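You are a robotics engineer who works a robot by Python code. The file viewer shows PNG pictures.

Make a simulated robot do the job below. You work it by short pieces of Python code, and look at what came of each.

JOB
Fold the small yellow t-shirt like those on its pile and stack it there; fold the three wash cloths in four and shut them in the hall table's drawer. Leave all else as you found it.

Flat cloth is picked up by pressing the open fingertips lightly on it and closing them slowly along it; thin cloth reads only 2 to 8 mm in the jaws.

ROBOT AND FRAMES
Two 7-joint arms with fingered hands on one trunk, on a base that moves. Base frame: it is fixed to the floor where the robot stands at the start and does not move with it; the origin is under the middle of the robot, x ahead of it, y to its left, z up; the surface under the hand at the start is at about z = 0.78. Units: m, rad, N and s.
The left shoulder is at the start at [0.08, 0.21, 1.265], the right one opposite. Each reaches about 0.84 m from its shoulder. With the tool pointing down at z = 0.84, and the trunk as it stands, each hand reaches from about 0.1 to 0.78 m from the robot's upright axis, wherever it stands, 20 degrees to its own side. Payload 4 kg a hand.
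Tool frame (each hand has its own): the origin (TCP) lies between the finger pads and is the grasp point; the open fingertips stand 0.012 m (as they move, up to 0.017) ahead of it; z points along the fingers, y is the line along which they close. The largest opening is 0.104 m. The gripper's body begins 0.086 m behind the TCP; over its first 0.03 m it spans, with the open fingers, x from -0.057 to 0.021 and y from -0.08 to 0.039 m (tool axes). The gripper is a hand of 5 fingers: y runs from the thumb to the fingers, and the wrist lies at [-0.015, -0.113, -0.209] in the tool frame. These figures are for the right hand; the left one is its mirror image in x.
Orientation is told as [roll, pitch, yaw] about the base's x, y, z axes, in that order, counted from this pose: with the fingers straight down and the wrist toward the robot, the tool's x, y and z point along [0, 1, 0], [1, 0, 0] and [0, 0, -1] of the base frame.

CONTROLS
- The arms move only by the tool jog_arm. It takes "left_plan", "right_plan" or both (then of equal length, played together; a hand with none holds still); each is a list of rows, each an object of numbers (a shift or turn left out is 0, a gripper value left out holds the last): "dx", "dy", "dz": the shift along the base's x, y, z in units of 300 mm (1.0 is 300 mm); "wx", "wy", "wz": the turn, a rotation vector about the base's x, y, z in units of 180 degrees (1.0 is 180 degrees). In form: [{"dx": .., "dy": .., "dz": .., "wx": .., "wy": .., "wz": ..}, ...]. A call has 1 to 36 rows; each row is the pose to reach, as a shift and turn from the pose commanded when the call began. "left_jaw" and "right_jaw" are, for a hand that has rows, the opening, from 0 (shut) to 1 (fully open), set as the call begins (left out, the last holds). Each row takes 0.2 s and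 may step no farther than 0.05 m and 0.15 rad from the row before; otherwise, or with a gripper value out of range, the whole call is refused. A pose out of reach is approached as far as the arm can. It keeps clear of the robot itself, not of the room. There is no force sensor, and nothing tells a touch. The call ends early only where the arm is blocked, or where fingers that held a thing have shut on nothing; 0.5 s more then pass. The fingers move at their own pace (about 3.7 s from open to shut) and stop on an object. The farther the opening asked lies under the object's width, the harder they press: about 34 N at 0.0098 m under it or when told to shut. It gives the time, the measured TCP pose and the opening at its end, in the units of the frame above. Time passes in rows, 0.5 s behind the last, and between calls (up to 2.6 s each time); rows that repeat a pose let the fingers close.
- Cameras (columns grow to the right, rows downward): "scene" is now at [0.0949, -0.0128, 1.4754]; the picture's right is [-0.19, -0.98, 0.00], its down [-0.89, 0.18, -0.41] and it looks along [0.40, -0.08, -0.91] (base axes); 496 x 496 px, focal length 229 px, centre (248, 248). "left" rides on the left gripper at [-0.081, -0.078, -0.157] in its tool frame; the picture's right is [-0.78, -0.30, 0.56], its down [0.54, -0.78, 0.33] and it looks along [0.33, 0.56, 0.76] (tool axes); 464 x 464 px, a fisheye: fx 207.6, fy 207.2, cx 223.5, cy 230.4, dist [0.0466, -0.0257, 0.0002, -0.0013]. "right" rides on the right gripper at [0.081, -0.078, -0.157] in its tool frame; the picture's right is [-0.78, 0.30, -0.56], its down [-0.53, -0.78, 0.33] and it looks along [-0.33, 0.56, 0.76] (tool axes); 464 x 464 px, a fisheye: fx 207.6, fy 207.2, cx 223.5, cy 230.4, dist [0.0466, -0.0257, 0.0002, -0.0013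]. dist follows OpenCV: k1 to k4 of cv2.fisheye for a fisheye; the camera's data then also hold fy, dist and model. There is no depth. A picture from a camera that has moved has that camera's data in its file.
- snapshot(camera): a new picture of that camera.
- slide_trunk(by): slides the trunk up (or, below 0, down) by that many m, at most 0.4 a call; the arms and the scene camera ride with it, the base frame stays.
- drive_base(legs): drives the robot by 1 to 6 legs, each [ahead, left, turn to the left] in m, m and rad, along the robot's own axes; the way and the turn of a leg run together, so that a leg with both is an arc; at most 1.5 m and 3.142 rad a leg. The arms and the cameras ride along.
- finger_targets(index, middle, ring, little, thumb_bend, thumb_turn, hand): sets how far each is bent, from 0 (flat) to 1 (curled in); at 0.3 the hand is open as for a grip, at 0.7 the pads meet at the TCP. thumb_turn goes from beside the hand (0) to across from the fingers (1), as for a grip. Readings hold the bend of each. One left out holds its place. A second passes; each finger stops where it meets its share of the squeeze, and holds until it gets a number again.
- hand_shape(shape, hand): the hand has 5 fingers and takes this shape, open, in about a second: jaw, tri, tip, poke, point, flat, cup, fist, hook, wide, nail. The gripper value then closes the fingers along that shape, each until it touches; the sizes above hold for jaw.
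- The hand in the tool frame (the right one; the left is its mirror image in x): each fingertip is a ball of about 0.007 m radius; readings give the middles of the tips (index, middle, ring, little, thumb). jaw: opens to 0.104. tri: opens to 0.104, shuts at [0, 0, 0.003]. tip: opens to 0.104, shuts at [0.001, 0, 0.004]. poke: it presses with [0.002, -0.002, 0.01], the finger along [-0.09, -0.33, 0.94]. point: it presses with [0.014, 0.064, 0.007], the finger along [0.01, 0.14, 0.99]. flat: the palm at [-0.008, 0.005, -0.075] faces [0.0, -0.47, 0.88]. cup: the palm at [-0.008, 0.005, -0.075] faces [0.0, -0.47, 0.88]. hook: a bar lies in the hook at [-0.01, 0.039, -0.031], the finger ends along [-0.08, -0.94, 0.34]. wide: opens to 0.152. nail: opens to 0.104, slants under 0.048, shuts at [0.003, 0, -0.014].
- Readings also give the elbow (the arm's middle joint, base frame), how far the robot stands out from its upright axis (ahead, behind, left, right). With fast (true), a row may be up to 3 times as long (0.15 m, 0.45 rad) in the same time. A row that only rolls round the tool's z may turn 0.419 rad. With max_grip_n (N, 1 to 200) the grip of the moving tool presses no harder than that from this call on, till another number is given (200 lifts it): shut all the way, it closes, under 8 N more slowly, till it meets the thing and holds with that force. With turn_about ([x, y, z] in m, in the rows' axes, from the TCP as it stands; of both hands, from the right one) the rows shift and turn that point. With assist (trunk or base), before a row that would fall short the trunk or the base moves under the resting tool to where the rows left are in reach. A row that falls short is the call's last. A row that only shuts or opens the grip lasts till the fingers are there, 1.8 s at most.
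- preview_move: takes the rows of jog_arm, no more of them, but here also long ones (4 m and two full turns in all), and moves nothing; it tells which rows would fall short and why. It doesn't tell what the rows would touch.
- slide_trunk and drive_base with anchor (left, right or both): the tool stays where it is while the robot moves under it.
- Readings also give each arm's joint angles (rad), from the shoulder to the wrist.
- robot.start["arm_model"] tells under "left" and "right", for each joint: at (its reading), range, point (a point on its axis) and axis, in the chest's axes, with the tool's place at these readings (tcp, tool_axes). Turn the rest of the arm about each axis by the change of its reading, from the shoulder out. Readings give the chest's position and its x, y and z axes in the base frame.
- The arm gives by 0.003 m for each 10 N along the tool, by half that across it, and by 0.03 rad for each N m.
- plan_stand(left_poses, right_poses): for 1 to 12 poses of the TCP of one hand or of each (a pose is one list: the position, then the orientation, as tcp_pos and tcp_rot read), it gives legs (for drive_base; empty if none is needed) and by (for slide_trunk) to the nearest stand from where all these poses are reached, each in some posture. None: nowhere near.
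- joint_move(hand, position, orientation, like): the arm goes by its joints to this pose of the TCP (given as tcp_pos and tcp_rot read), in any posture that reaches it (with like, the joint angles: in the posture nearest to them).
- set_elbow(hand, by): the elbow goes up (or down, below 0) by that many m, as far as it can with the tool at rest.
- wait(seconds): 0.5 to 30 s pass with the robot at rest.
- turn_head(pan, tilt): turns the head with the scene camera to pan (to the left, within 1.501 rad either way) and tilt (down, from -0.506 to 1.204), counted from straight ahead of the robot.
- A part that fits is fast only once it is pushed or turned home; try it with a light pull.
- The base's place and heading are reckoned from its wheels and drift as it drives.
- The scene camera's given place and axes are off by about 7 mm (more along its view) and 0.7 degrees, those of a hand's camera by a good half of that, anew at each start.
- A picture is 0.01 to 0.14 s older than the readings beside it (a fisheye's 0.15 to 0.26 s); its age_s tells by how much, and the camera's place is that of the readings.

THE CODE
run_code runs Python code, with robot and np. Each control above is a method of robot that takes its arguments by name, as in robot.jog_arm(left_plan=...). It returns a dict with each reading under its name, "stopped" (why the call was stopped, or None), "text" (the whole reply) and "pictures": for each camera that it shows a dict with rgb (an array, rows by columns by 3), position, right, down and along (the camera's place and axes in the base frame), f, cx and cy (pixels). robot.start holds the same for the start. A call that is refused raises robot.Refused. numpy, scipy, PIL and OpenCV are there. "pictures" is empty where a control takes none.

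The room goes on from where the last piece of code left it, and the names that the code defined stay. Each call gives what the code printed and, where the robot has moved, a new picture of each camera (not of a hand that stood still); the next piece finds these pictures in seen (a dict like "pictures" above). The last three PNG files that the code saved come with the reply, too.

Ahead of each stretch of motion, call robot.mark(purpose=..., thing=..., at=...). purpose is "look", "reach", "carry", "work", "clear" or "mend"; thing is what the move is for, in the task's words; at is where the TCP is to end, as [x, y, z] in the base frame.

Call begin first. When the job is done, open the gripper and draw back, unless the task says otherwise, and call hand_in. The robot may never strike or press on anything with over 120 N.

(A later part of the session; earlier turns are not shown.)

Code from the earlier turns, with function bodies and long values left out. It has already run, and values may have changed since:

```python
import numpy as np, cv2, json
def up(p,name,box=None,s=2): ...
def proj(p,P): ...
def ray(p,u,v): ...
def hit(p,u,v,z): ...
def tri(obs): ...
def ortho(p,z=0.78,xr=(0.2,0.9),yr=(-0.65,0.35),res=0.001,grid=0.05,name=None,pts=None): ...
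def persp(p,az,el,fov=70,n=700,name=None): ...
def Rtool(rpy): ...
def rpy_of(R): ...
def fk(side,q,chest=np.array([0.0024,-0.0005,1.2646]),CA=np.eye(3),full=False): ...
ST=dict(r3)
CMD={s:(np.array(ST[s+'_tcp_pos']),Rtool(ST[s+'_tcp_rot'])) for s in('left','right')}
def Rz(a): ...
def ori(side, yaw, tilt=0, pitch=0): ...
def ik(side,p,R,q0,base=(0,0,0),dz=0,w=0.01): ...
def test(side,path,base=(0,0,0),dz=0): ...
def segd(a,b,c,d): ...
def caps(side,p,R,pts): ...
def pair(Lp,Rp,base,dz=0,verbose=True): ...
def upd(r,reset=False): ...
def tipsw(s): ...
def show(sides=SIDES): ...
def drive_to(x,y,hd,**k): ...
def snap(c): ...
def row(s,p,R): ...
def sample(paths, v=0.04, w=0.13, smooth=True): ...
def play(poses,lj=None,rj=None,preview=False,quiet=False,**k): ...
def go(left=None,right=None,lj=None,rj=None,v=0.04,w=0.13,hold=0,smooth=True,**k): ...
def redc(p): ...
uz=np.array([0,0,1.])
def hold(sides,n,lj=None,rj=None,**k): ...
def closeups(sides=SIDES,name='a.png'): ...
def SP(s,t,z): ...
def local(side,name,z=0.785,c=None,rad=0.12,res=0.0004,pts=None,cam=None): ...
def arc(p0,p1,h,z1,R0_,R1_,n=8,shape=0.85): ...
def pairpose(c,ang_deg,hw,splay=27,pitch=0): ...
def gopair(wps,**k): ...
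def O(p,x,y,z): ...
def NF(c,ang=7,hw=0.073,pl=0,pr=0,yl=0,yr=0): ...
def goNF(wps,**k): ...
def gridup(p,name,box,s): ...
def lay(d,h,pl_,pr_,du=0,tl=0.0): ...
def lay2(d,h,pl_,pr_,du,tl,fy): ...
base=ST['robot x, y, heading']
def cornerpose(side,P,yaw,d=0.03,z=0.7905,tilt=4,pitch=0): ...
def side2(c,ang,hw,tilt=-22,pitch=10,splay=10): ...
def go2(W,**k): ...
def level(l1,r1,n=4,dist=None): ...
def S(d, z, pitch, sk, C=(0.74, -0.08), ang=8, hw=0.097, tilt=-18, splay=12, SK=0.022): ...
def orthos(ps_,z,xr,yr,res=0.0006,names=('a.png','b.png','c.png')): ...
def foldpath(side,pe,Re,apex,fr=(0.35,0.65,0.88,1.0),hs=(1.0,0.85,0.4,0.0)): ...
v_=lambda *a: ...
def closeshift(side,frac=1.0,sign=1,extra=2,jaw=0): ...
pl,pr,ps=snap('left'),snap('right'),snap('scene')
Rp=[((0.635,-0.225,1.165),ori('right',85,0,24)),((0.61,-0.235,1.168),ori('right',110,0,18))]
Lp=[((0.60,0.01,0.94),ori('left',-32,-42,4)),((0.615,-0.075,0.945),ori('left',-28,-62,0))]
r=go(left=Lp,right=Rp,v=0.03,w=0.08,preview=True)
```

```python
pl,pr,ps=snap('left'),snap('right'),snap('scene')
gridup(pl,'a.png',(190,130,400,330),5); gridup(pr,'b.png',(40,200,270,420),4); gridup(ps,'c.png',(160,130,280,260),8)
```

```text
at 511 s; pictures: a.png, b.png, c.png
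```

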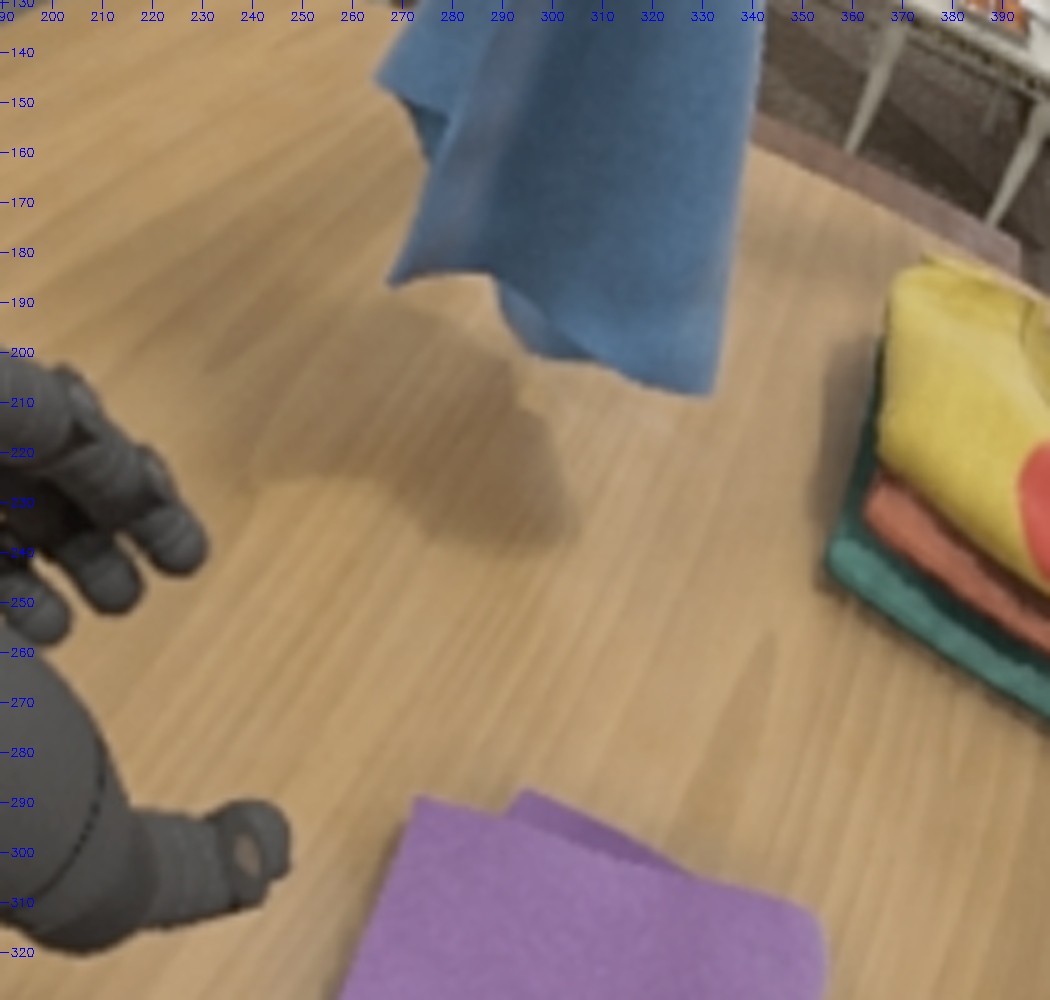

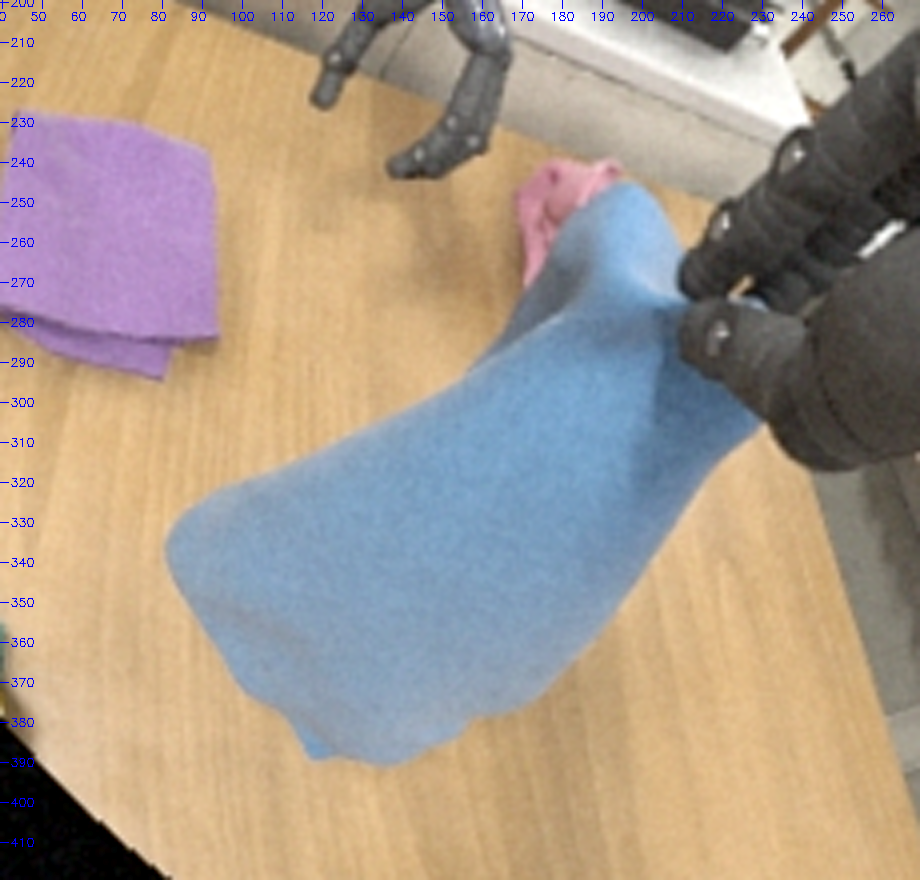

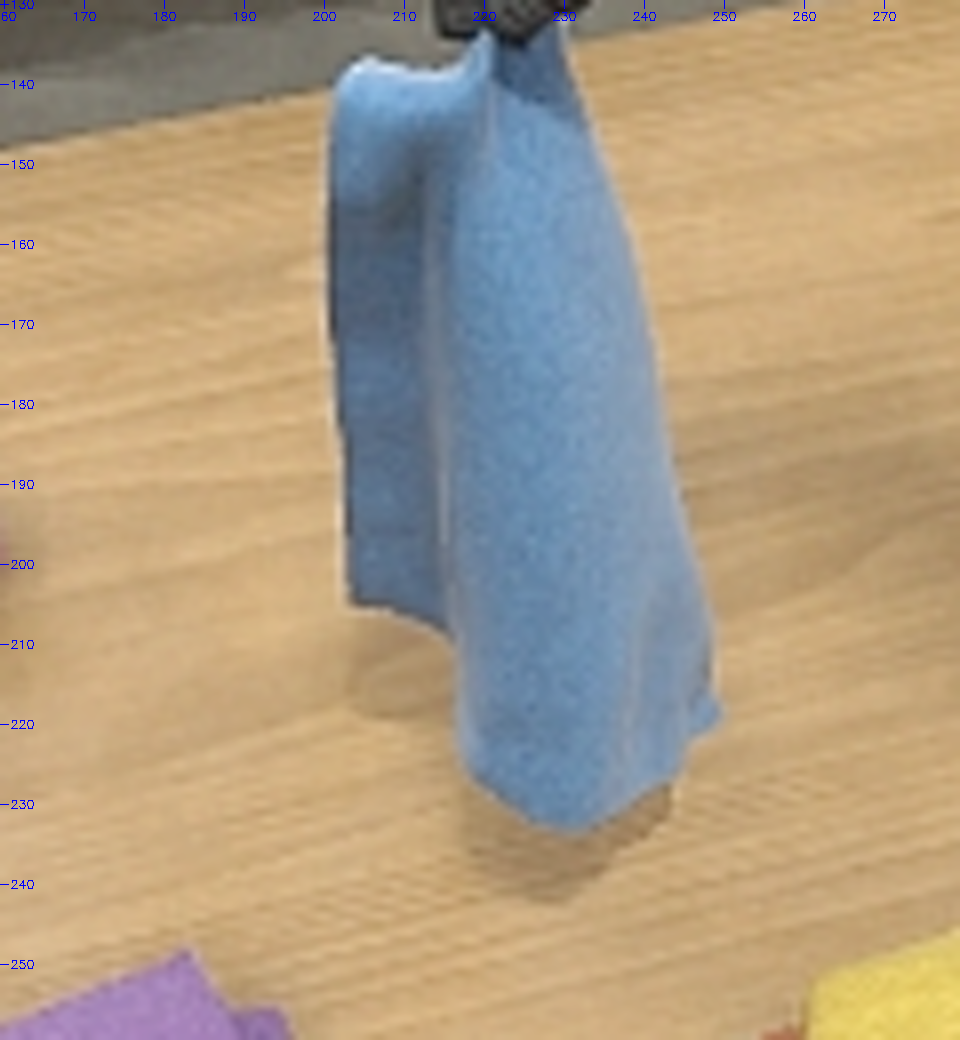

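```python
print(ST['right_joint angles'])
for n,o in (('B',[(pl,267,186.5),(ps,203,205)]),('Bedge',[(pl,286,184),(ps,215,208.5)]),('Bup',[(pl,279,150),(ps,202,188)]),('Bup2',[(pl,279,150),(ps,201.5,180)])):
    X,e=tri(o); print(n,X.round(3),e)
gridup(pl,'a.png',(240,20,370,220),5)
```

```text
[0.689, 1.079, -0.778, 1.541, 1.62, -1.367, -0.634]
B [ 0.657 -0.14   0.904] [0.0021, 0.0021]
Bedge [ 0.642 -0.175  0.9  ] [0.0019, 0.0019]
Bup [ 0.658 -0.149  0.972] [0.0031, 0.0031]
Bup2 [ 0.666 -0.151  0.979] [0.0139, 0.0139]
at 511 s; pictures: a.png
```

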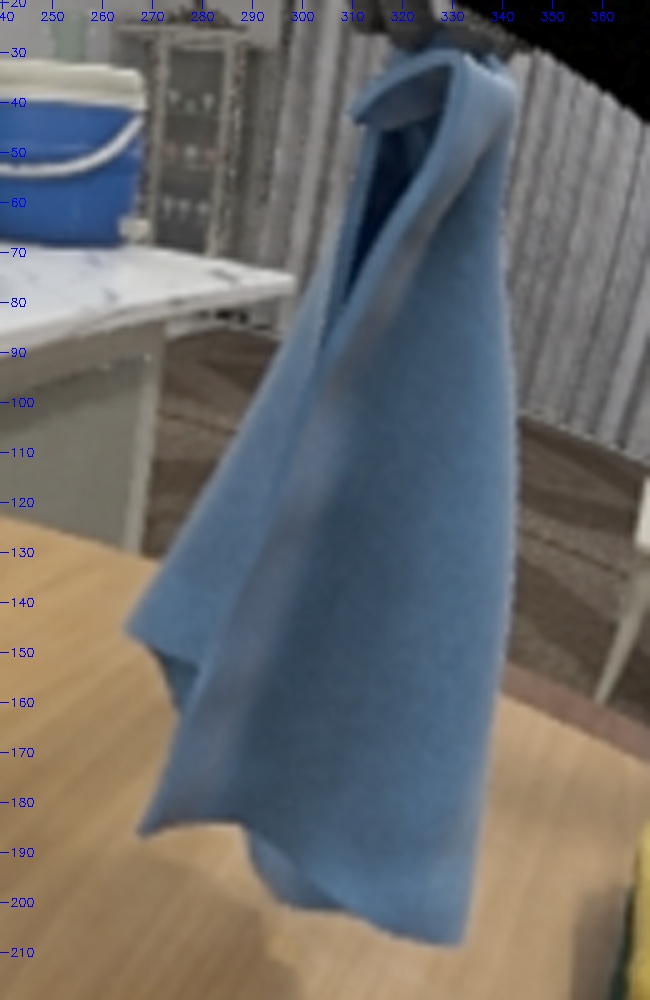

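```python
RL=ori('left',-22,-62,0); ap=RL[:,2].copy(); ap[2]=0; ap/=np.linalg.norm(ap); print(ap)
P=np.array([0.648,-0.161,0.923])
go(left=[(P-0.11*ap+0.01*uz,ori('left',-24,-55,0)),(P-0.052*ap+0.002*uz,RL)],lj=0.42,v=[0.04,0.025])
pl,pr,ps=snap('left'),snap('right'),snap('scene')
gridup(pl,'a.png',(170,170,350,330),5); gridup(ps,'c.png',(160,160,260,245),9)
print(tipsw('left').round(3))
```

```text
[-0.37460659 -0.92718385  0.        ]
t 515.5 stopped None base [0.0994, -0.2032, 0.139] chest z 1.2643
  left [ 0.6682 -0.1137  0.9247] dev mm [ 0.7 -0.9 -0.3] rot dev [-0.002  0.001 -0.   ] open 0.0437 tip bottom z [0.9207 0.9057 0.8928 0.8862 0.9163] elb [0.33 0.11 1.04]
[[ 0.692 -0.131  0.928]
 [ 0.696 -0.123  0.913]
 [ 0.7   -0.113  0.9  ]
 [ 0.709 -0.097  0.893]
 [ 0.639 -0.105  0.923]]
at 516 s; pictures: scene, left, a.png, c.png
```

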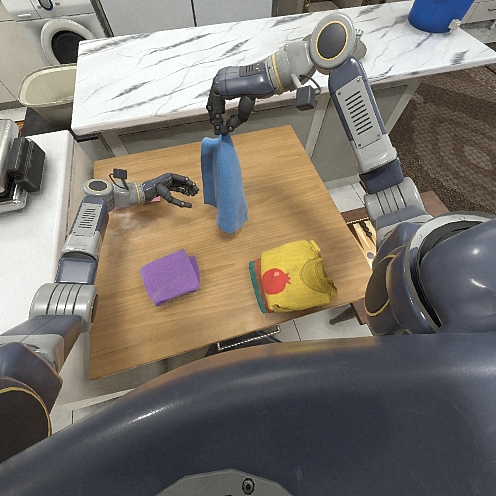

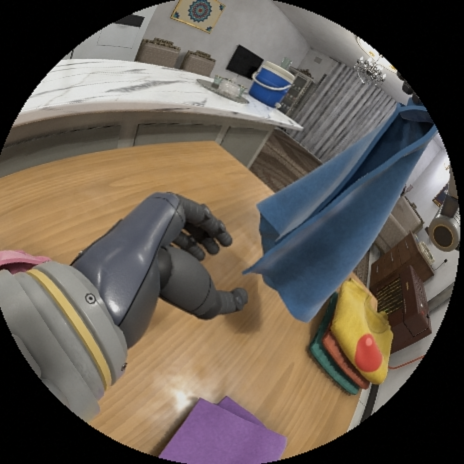

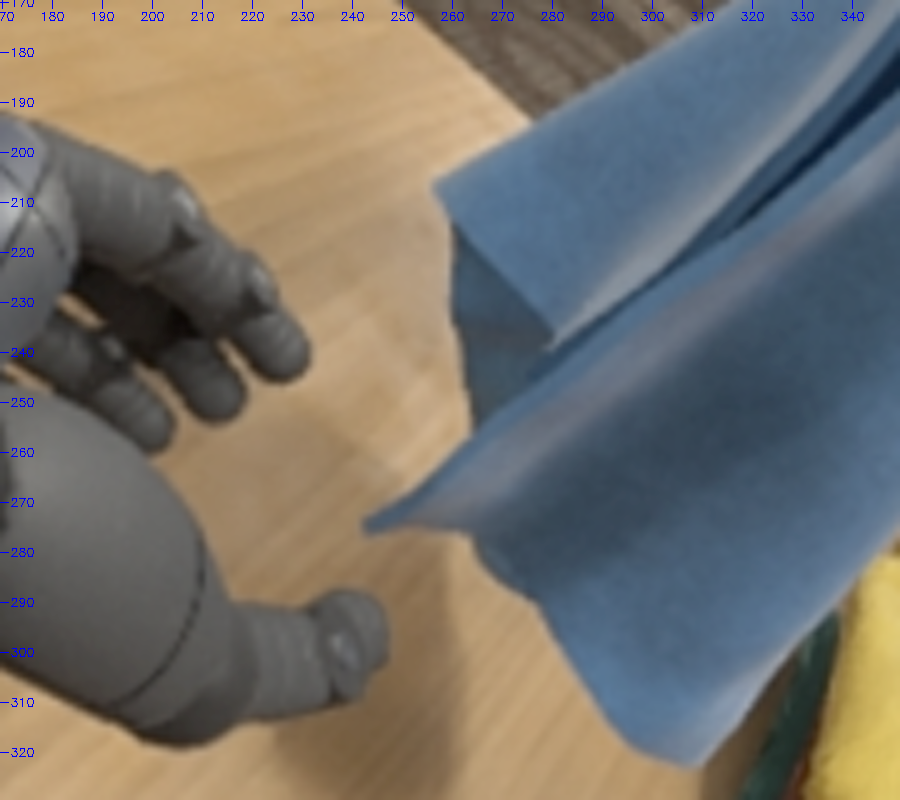

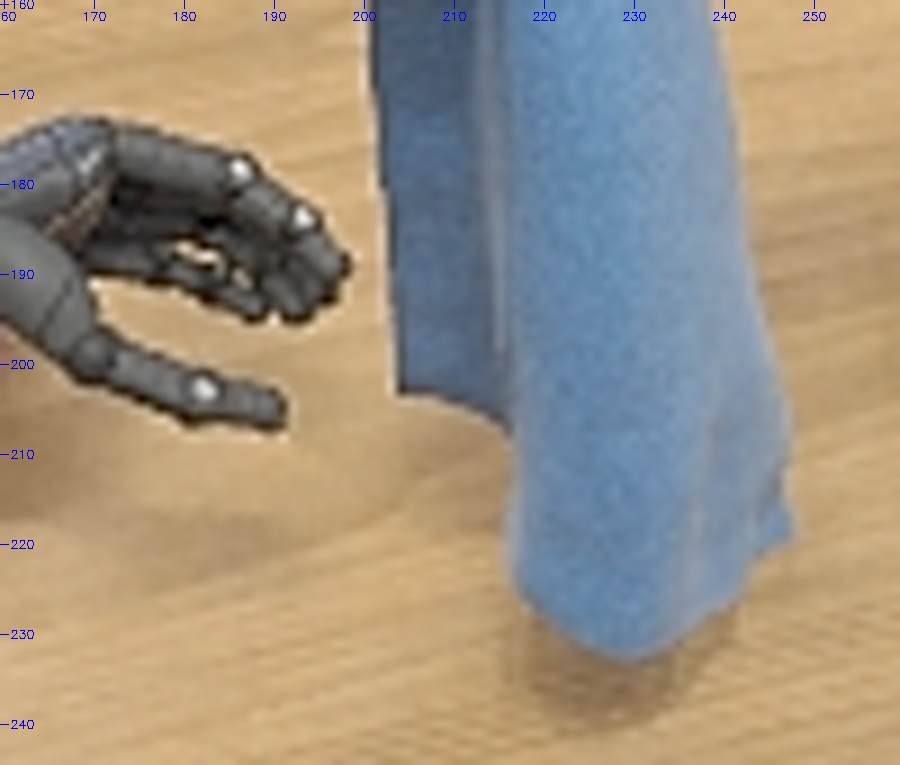

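```python
B,e=tri([(pl,242.5,275),(ps,203.7,203)]); print(B.round(3),e)
B=B+v_(-0.001,-0.003,-0.002)
P=B+0.023*ap+0.02*uz; print(P.round(3))
go(left=[(P,RL)],v=0.02,quiet=True)
hold(['left'],2,lj=0)
print(ST['left_fingertips'])
closeups(sides=('left',),name='a.png'); gridup(snap('scene'),'b.png',(160,160,260,245),9)
```

```text
[ 0.658 -0.143  0.908] [0.0008, 0.0008]
[ 0.649 -0.167  0.926]
t 520.4 stopped None base [0.0994, -0.2032, 0.139] chest z 1.2643
  left [ 0.6495 -0.1672  0.9267] dev mm [0.9 0.  0.5] rot dev [-0.002  0.001 -0.002] open 0.0 tip bottom z [0.9226 0.9077 0.8942 0.8876 0.9176] elb [0.32 0.1  1.03]
[[-0.0062, 0.0035, 0.0056], [0.0112, 0.0033, 0.0045], [0.0282, -0.0006, 0.0013], [0.0429, 0.0026, -0.0125], [0.001, -0.0066, 0.0026]]
at 521 s; pictures: scene, left, a.png, b.png
```

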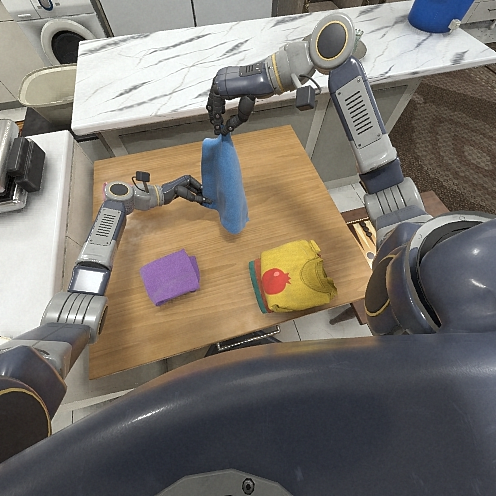

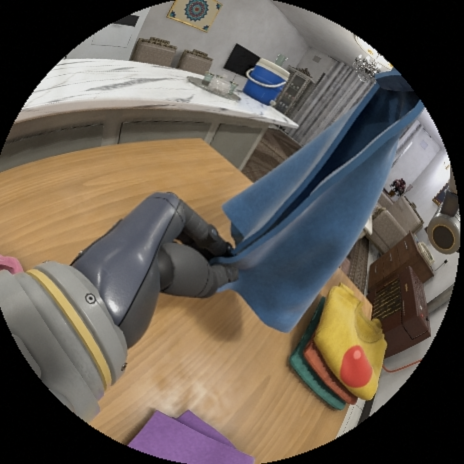

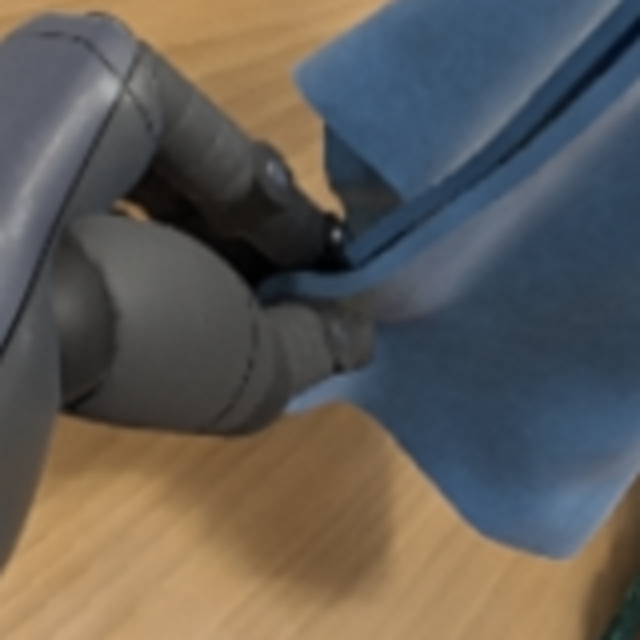

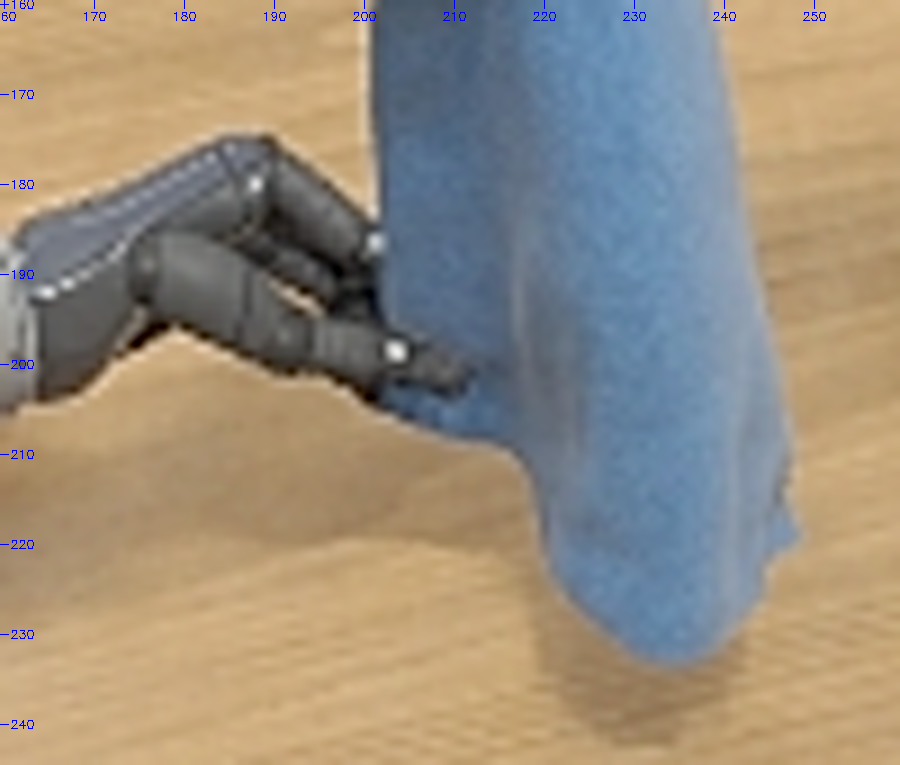

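```python
robot.mark(purpose='work',thing='blue wash cloth',at=[0.645,-0.135,0.945])
W=level(*side2((0.655,-0.12,1.08),6,0.12,tilt=-30,pitch=12,splay=14),n=3)
save=dict(CMD); CMD['left'],CMD['right']=W[-1]
W+=level((v_(0.655,-0.04,1.165),ori('left',-5,-25,25)),(v_(0.65,-0.145,0.952),ori('right',12,-60,0)),n=3)
CMD.update(save)
pair([w[0] for w in W],[w[1] for w in W],base)
r=go2(W,v=0.04,preview=True)
if 'every row is in reach' in r['text']:
    go2(W,v=0.04,hold=1)
    pl,pr,ps=snap('left'),snap('right'),snap('scene')
    gridup(pr,'a.png',(40,100,300,360),4); gridup(ps,'c.png',(120,110,260,250),7)
```

```text
gap 0.204 | l e0.000 a0.00 ext0.45 q6 -1.22 elb[0.28 0.11 1.  ] | r e0.000 a0.00 ext0.41 q6 -1.23 elb[ 0.39 -0.56  1.11]
  gap 0.208 | l e0.000 a0.00 ext0.40 q6 -1.30 elb[0.27 0.12 1.01] | r e0.000 a0.00 ext0.39 q6 -1.17 elb[ 0.37 -0.56  1.09]
  gap 0.215 | l e0.000 a0.00 ext0.35 q6 -1.38 elb[0.29 0.15 1.02] | r e0.000 a0.00 ext0.38 q6 -1.16 elb[ 0.36 -0.54  1.06]
  gap 0.216 | l e0.000 a0.00 ext0.33 q6 -1.39 elb[0.3  0.15 1.03] | r e0.000 a0.00 ext0.40 q6 -1.04 elb[ 0.33 -0.52  1.03]
  gap 0.215 | l e0.000 a0.00 ext0.31 q6 -1.38 elb[0.31 0.15 1.04] | r e0.000 a0.00 ext0.43 q6 -0.91 elb[ 0.31 -0.5   1.01]
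  gap 0.204 | l e0.000 a0.00 ext0.30 q6 -1.36 elb[0.32 0.14 1.04] | r e0.000 a0.00 ext0.46 q6 -0.79 elb[ 0.31 -0.48  1.  ]
13 rows: every row is in reach
left fingertips at the last pose, as now bent (base frame): [[0.66, -0.048, 1.165], [0.661, -0.032, 1.159], [0.657, -0.016, 1.152], [0.656, 0.003, 1.158], [0.651, -0.042, 1.16]]
right fingertips at the last pose, as now bent (base frame): [[0.65, -0.139, 0.955], [0.652, -0.147, 0.939], [0.652, -0.158, 0.928], [0.658, -0.176, 0.922], [0.639, -0.146, 0.952]]
t 525.0 stopped None base [0.0994, -0.2032, 0.139] chest z 1.2636
  left [ 0.6551 -0.04    1.1654] dev mm [0.1 0.  0.4] rot dev [ 0.    -0.001 -0.001] open 0.0 tip bottom z [1.1578 1.1512 1.1452 1.1515 1.1535] elb [0.31 0.18 1.06]
  right [ 0.6506 -0.1455  0.9522] dev mm [ 0.6 -0.5  0.2] rot dev [ 0.    -0.003 -0.005] open 0.0 tip bottom z [0.9487 0.9326 0.9211 0.9146 0.9427] elb [ 0.3  -0.48  0.99]
at 526 s; pictures: scene, right, left, a.png, c.png
```

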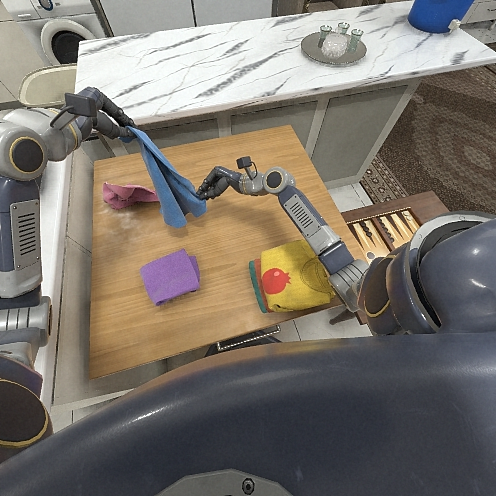

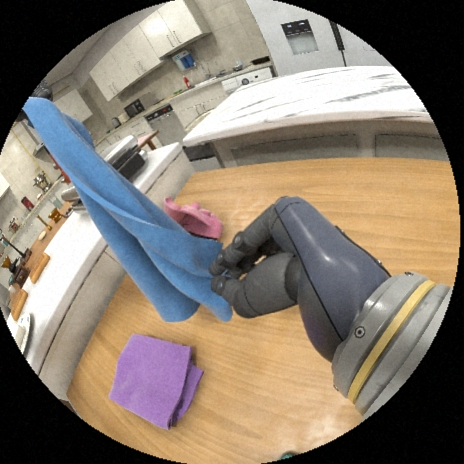

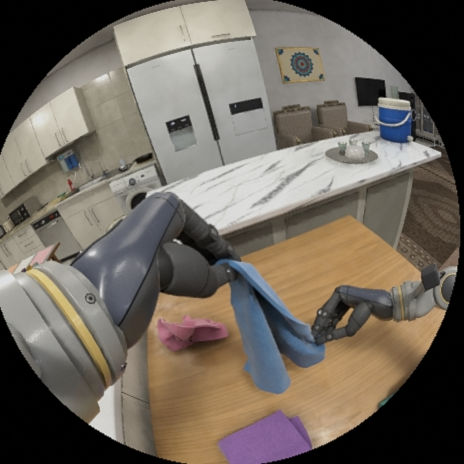

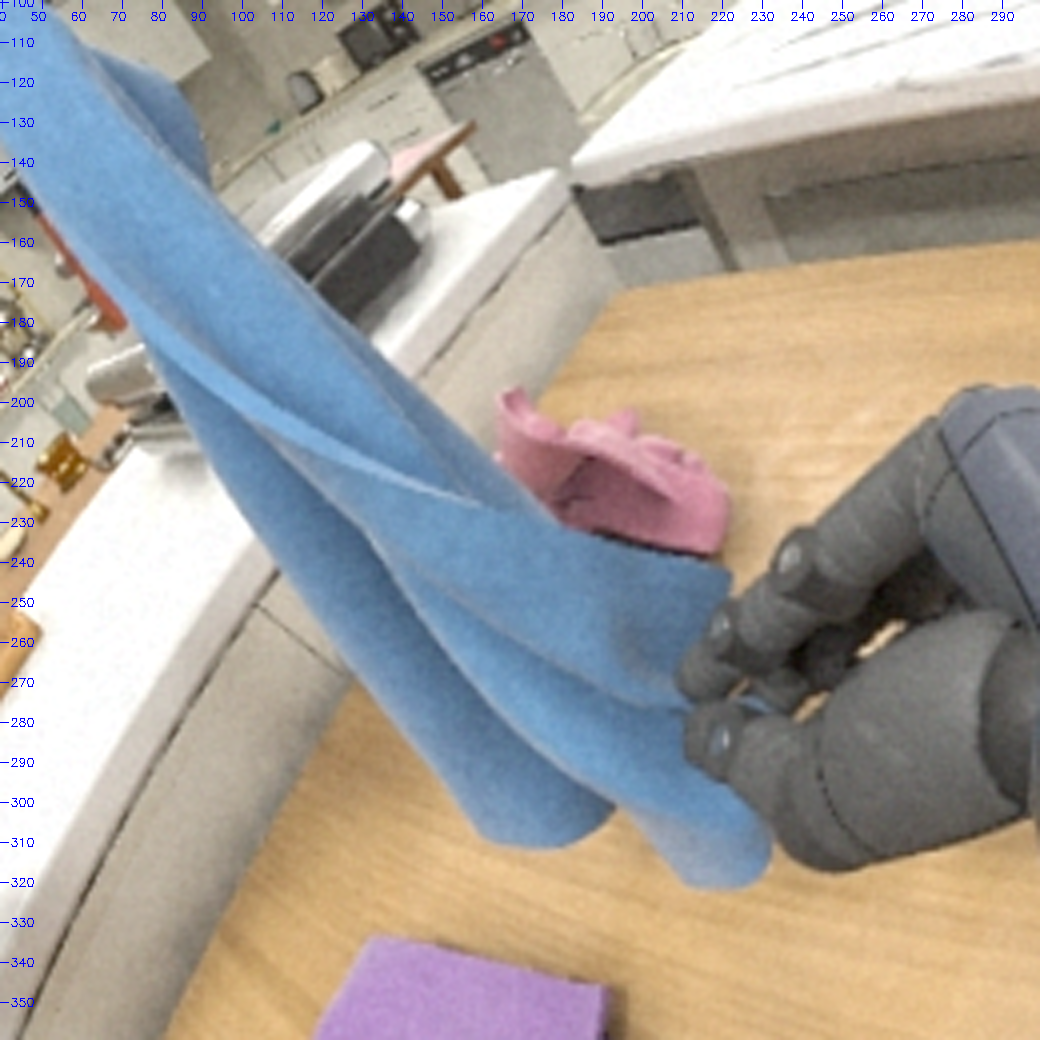

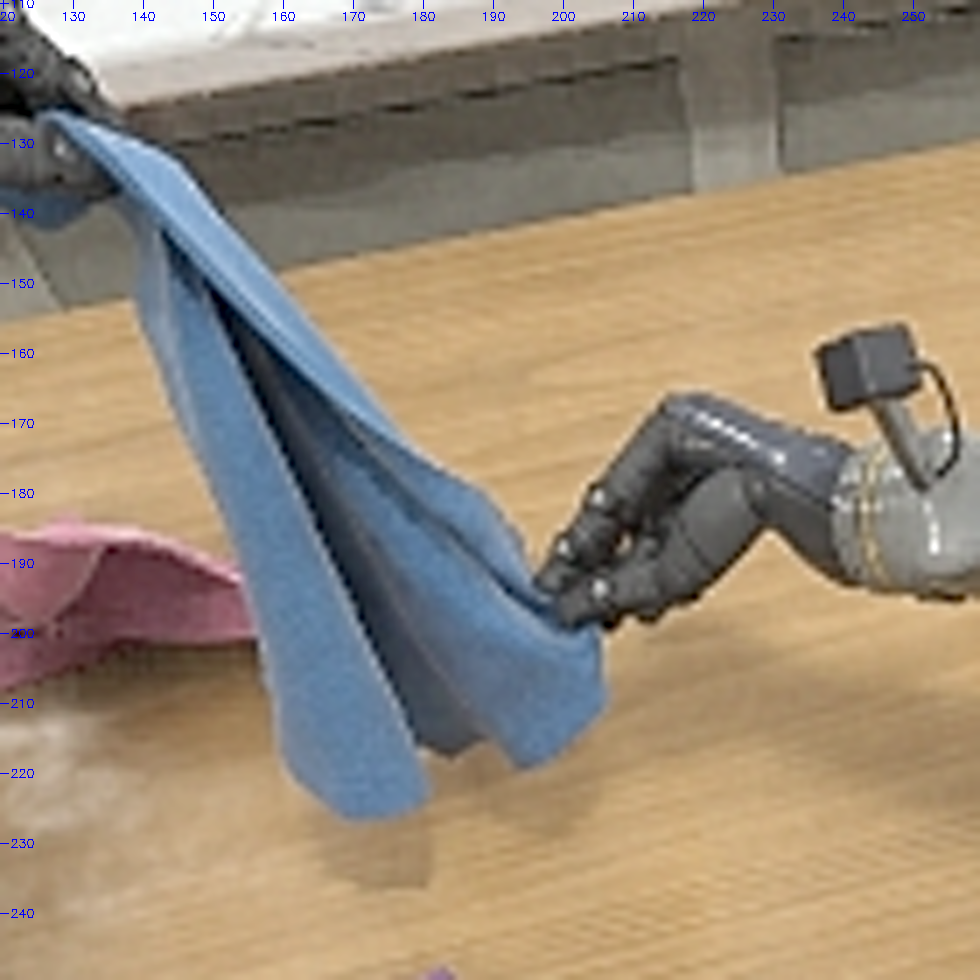

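```python
RR=CMD['right'][1]
go(right=[((0.652,-0.158,0.948),RR),((0.656,-0.175,0.94),RR)],rj=0.5,v=0.004,hold=2)
```

```text
t 530.8 stopped None base [0.0994, -0.2032, 0.139] chest z 1.2636
  right [ 0.657  -0.1754  0.9392] dev mm [ 1.  -0.4 -0.8] rot dev [-0.002 -0.003 -0.005] open 0.0514 tip bottom z [0.9353 0.9198 0.9085 0.9014 0.9306] elb [ 0.3  -0.48  0.99]
at 531 s; pictures: scene, right
```

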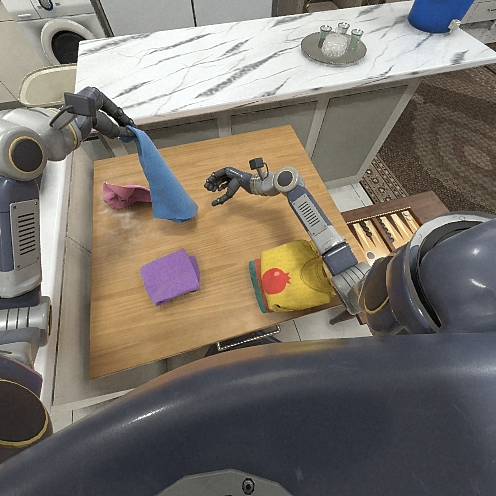

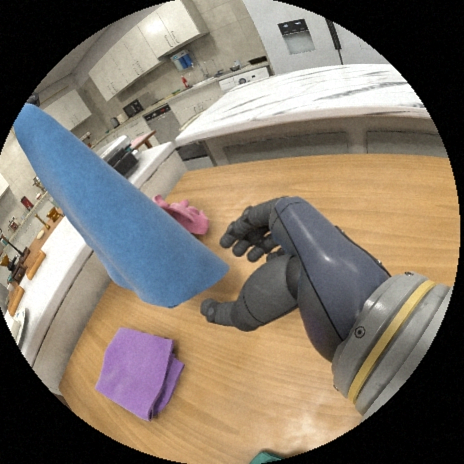

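```python
pl,pr,ps=snap('left'),snap('right'),snap('scene')
gridup(pr,'a.png',(60,160,280,360),4); gridup(ps,'c.png',(130,140,250,250),8); gridup(pl,'b.png',(215,250,365,410),6)
```

```text
at 533 s; pictures: a.png, c.png, b.png
```

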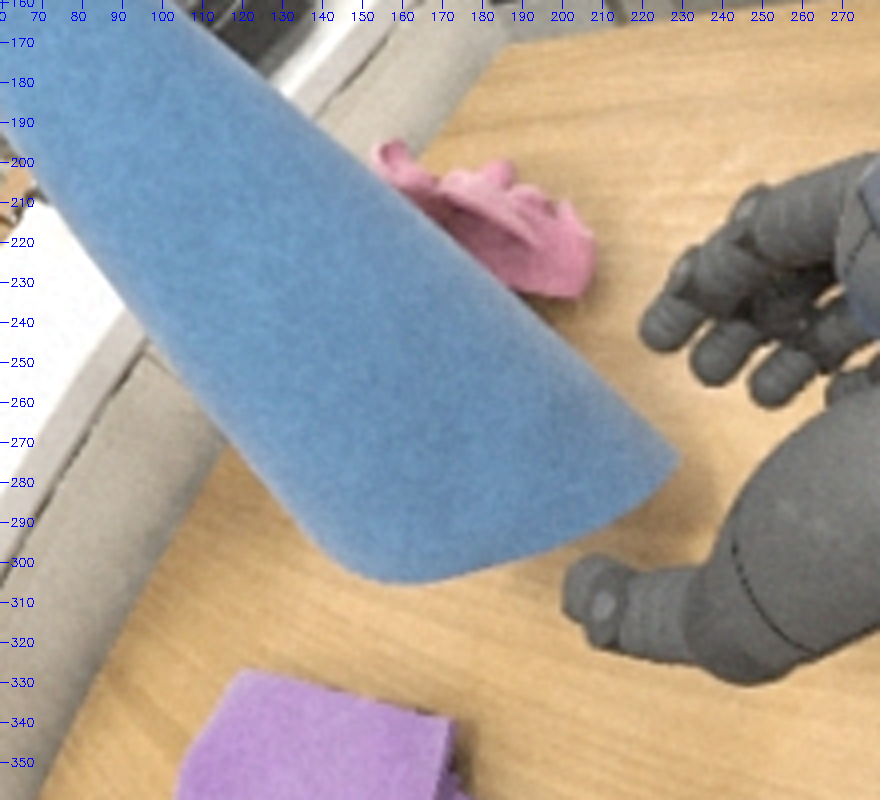

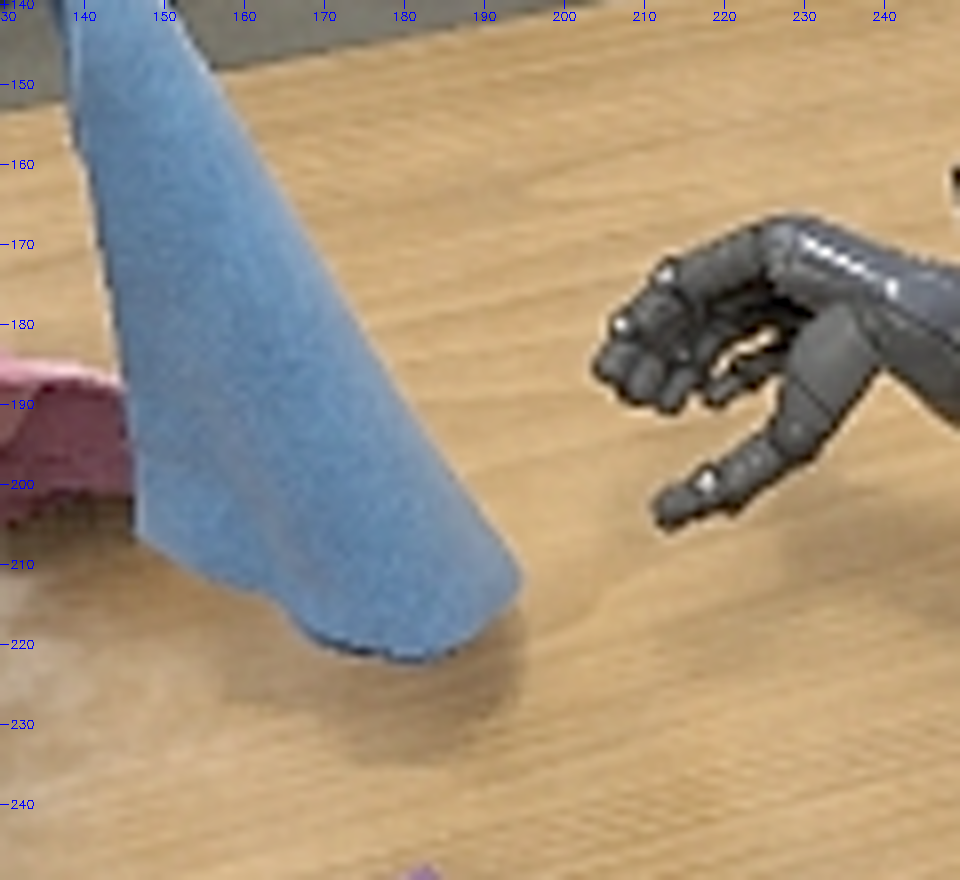

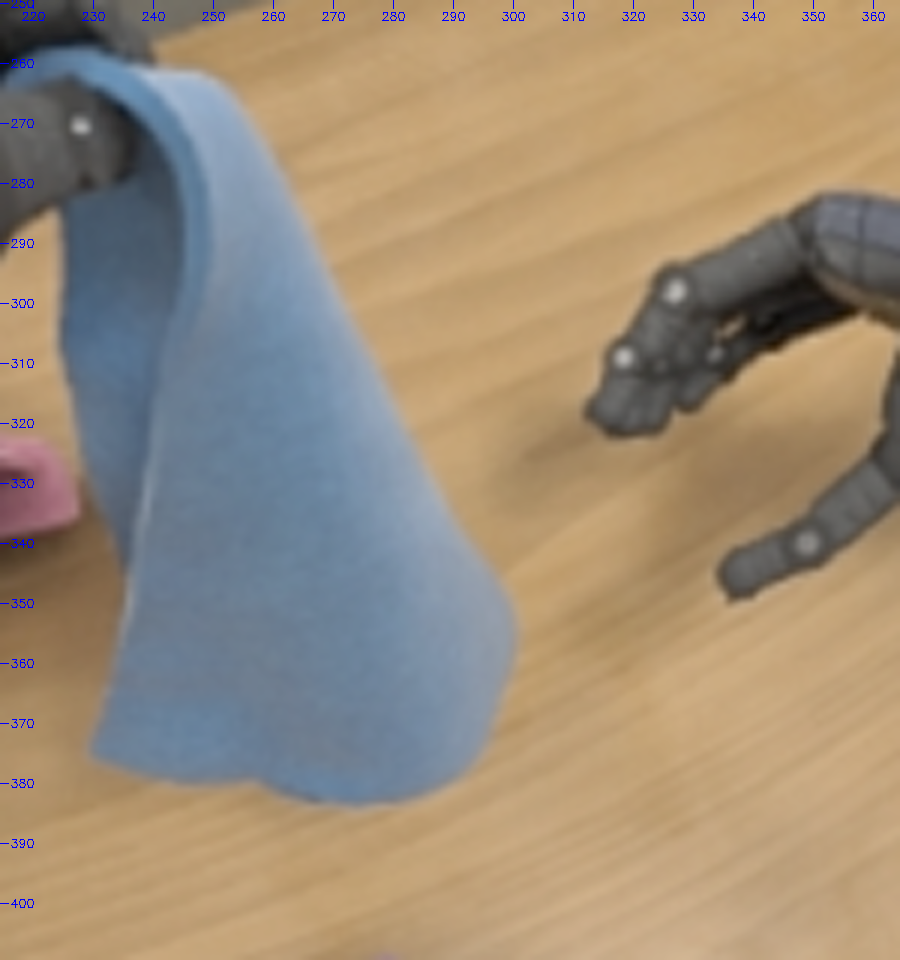

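```python
Lp=[((0.635,-0.09,1.16),ori('left',-45,-15,20)),((0.61,-0.17,1.155),ori('left',-85,-8,15)),((0.59,-0.22,1.15),ori('left',-118,-5,12))]
Rp=[((0.67,-0.27,0.95),ori('right',15,-55,0)),((0.68,-0.36,0.955),ori('right',20,-55,0)),((0.68,-0.40,0.955),ori('right',24,-55,0))]
pair(Lp,Rp,base)
r=go(left=Lp,right=Rp,v=0.035,w=0.11,preview=True)
```

```text
gap 0.241 | l e0.000 a0.00 ext0.38 q6 -1.45 elb[0.37 0.16 1.08] | r e0.000 a0.00 ext0.48 q6 -1.05 elb[ 0.31 -0.53  1.02]
  gap 0.229 | l e0.000 a0.00 ext0.46 q6 -1.68 elb[0.43 0.11 1.13] | r e0.000 a0.00 ext0.52 q6 -1.29 elb[ 0.33 -0.55  1.05]
  gap 0.213 | l e0.000 a0.00 ext0.53 q6 -1.92 elb[0.46 0.04 1.18] | r e0.000 a0.00 ext0.55 q6 -1.42 elb[ 0.35 -0.56  1.07]
19 rows: every row is in reach
left fingertips at the last pose, as now bent (base frame): [[0.582, -0.222, 1.147], [0.597, -0.23, 1.146], [0.615, -0.233, 1.147], [0.629, -0.241, 1.159], [0.593, -0.217, 1.146]]
right fingertips at the last pose, as now bent (base frame): [[0.708, -0.381, 0.958], [0.712, -0.39, 0.944], [0.717, -0.402, 0.932], [0.727, -0.419, 0.927], [0.649, -0.412, 0.953]]
at 536 s; pictures: scene
```

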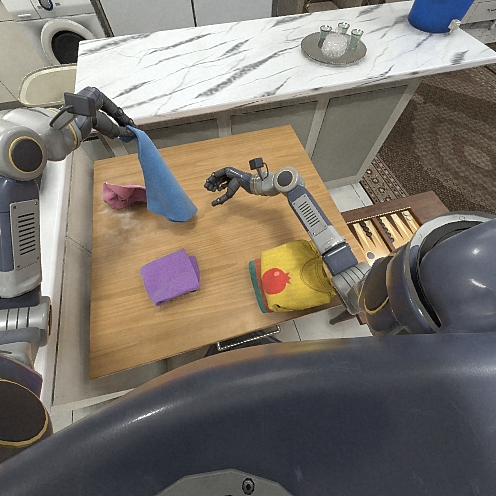

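```python
robot.mark(purpose='mend',thing='blue wash cloth',at=[0.59,-0.22,1.15])
go(left=Lp,right=Rp,v=0.035,w=0.11,hold=2)
```

```text
t 541.8 stopped None base [0.0994, -0.2032, 0.139] chest z 1.265
  left [ 0.5905 -0.2207  1.15  ] dev mm [ 0.5 -0.7  0. ] rot dev [-0.004 -0.002  0.002] open 0.0 tip bottom z [1.14   1.1384 1.1392 1.1521 1.1412] elb [0.44 0.04 1.21]
  right [ 0.6809 -0.4008  0.9551] dev mm [ 0.9 -0.8  0.1] rot dev [ 0.003  0.001 -0.004] open 0.0514 tip bottom z [0.9505 0.9358 0.9256 0.92   0.9464] elb [ 0.35 -0.56  1.05]
at 542 s; pictures: scene, right, left
```

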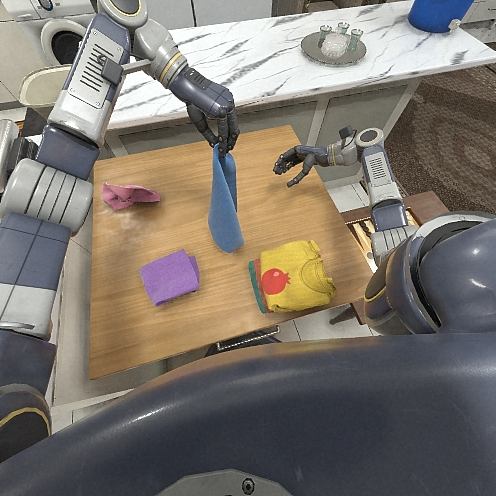

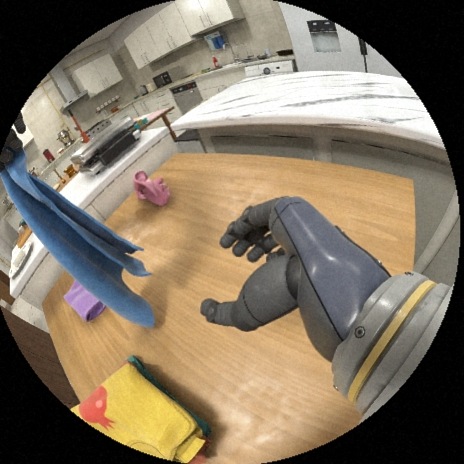

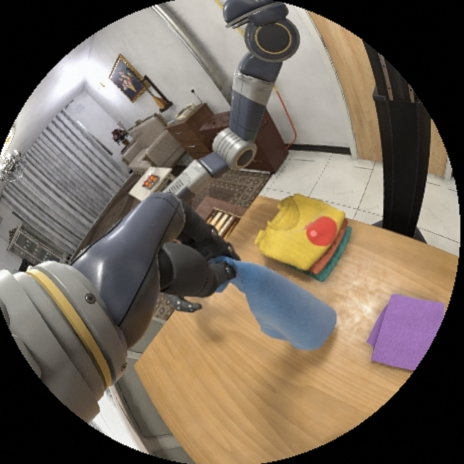

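```python
pl,pr,ps=snap('left'),snap('right'),snap('scene')
gridup(pr,'a.png',(20,80,260,340),4); gridup(ps,'c.png',(170,130,290,260),7); gridup(pl,'b.png',(130,220,330,420),4)
```

```text
at 544 s; pictures: a.png, c.png, b.png
```

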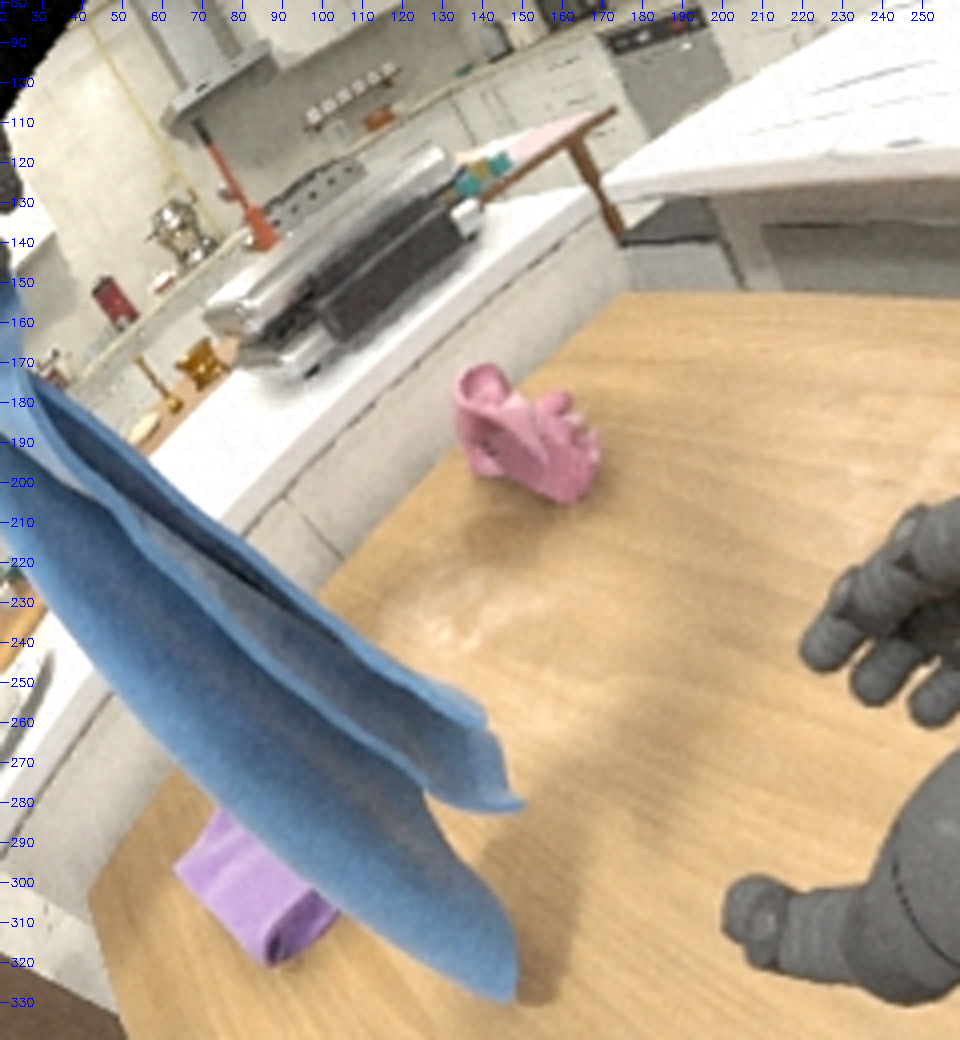

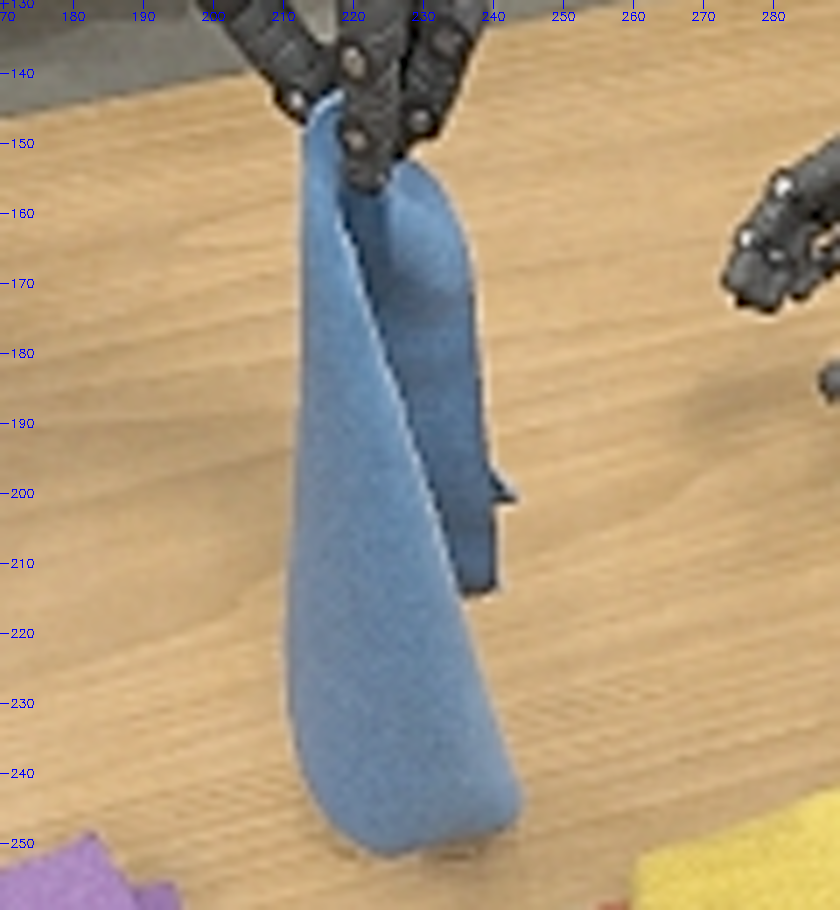

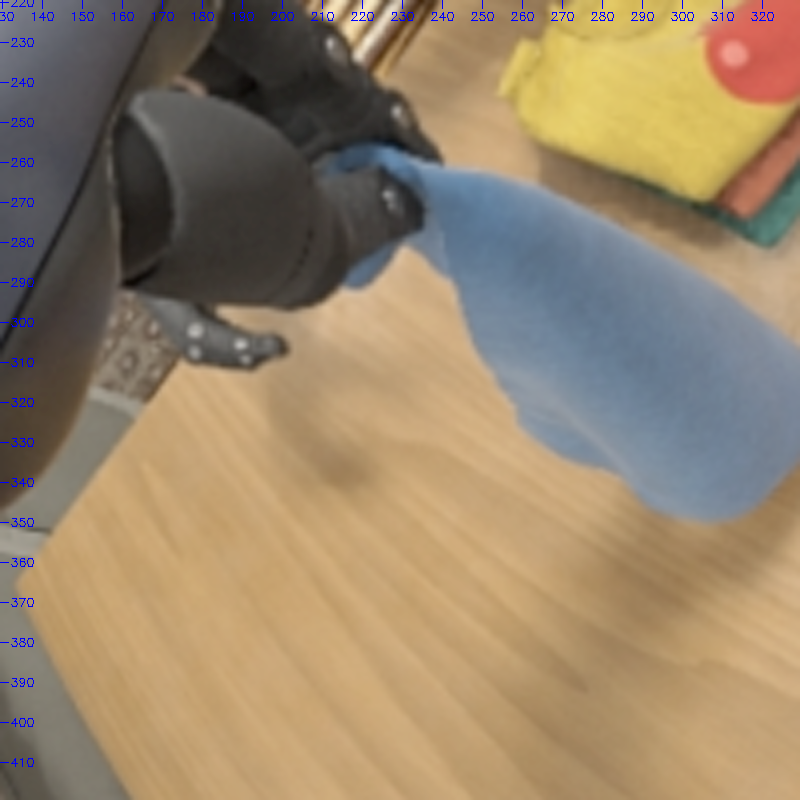

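```python
for n,o in (('A',[(pr,151,281),(ps,243.5,201)]),('Aedge',[(pr,146,277),(ps,239.5,196)]),('C',[(pr,125,277),(ps,240.5,213.5)]),('bottom',[(pr,148,330),(ps,243,245)])):
    X,e=tri(o); print(n,X.round(3),e)
gridup(pr,'a.png',(90,220,180,310),10)
```

```text
A [ 0.632 -0.275  0.906] [0.0169, 0.0169]
Aedge [ 0.636 -0.268  0.918] [0.0235, 0.0235]
C [ 0.597 -0.251  0.913] [0.002, 0.002]
bottom [ 0.545 -0.254  0.799] [0.0088, 0.0088]
at 544 s; pictures: a.png
```

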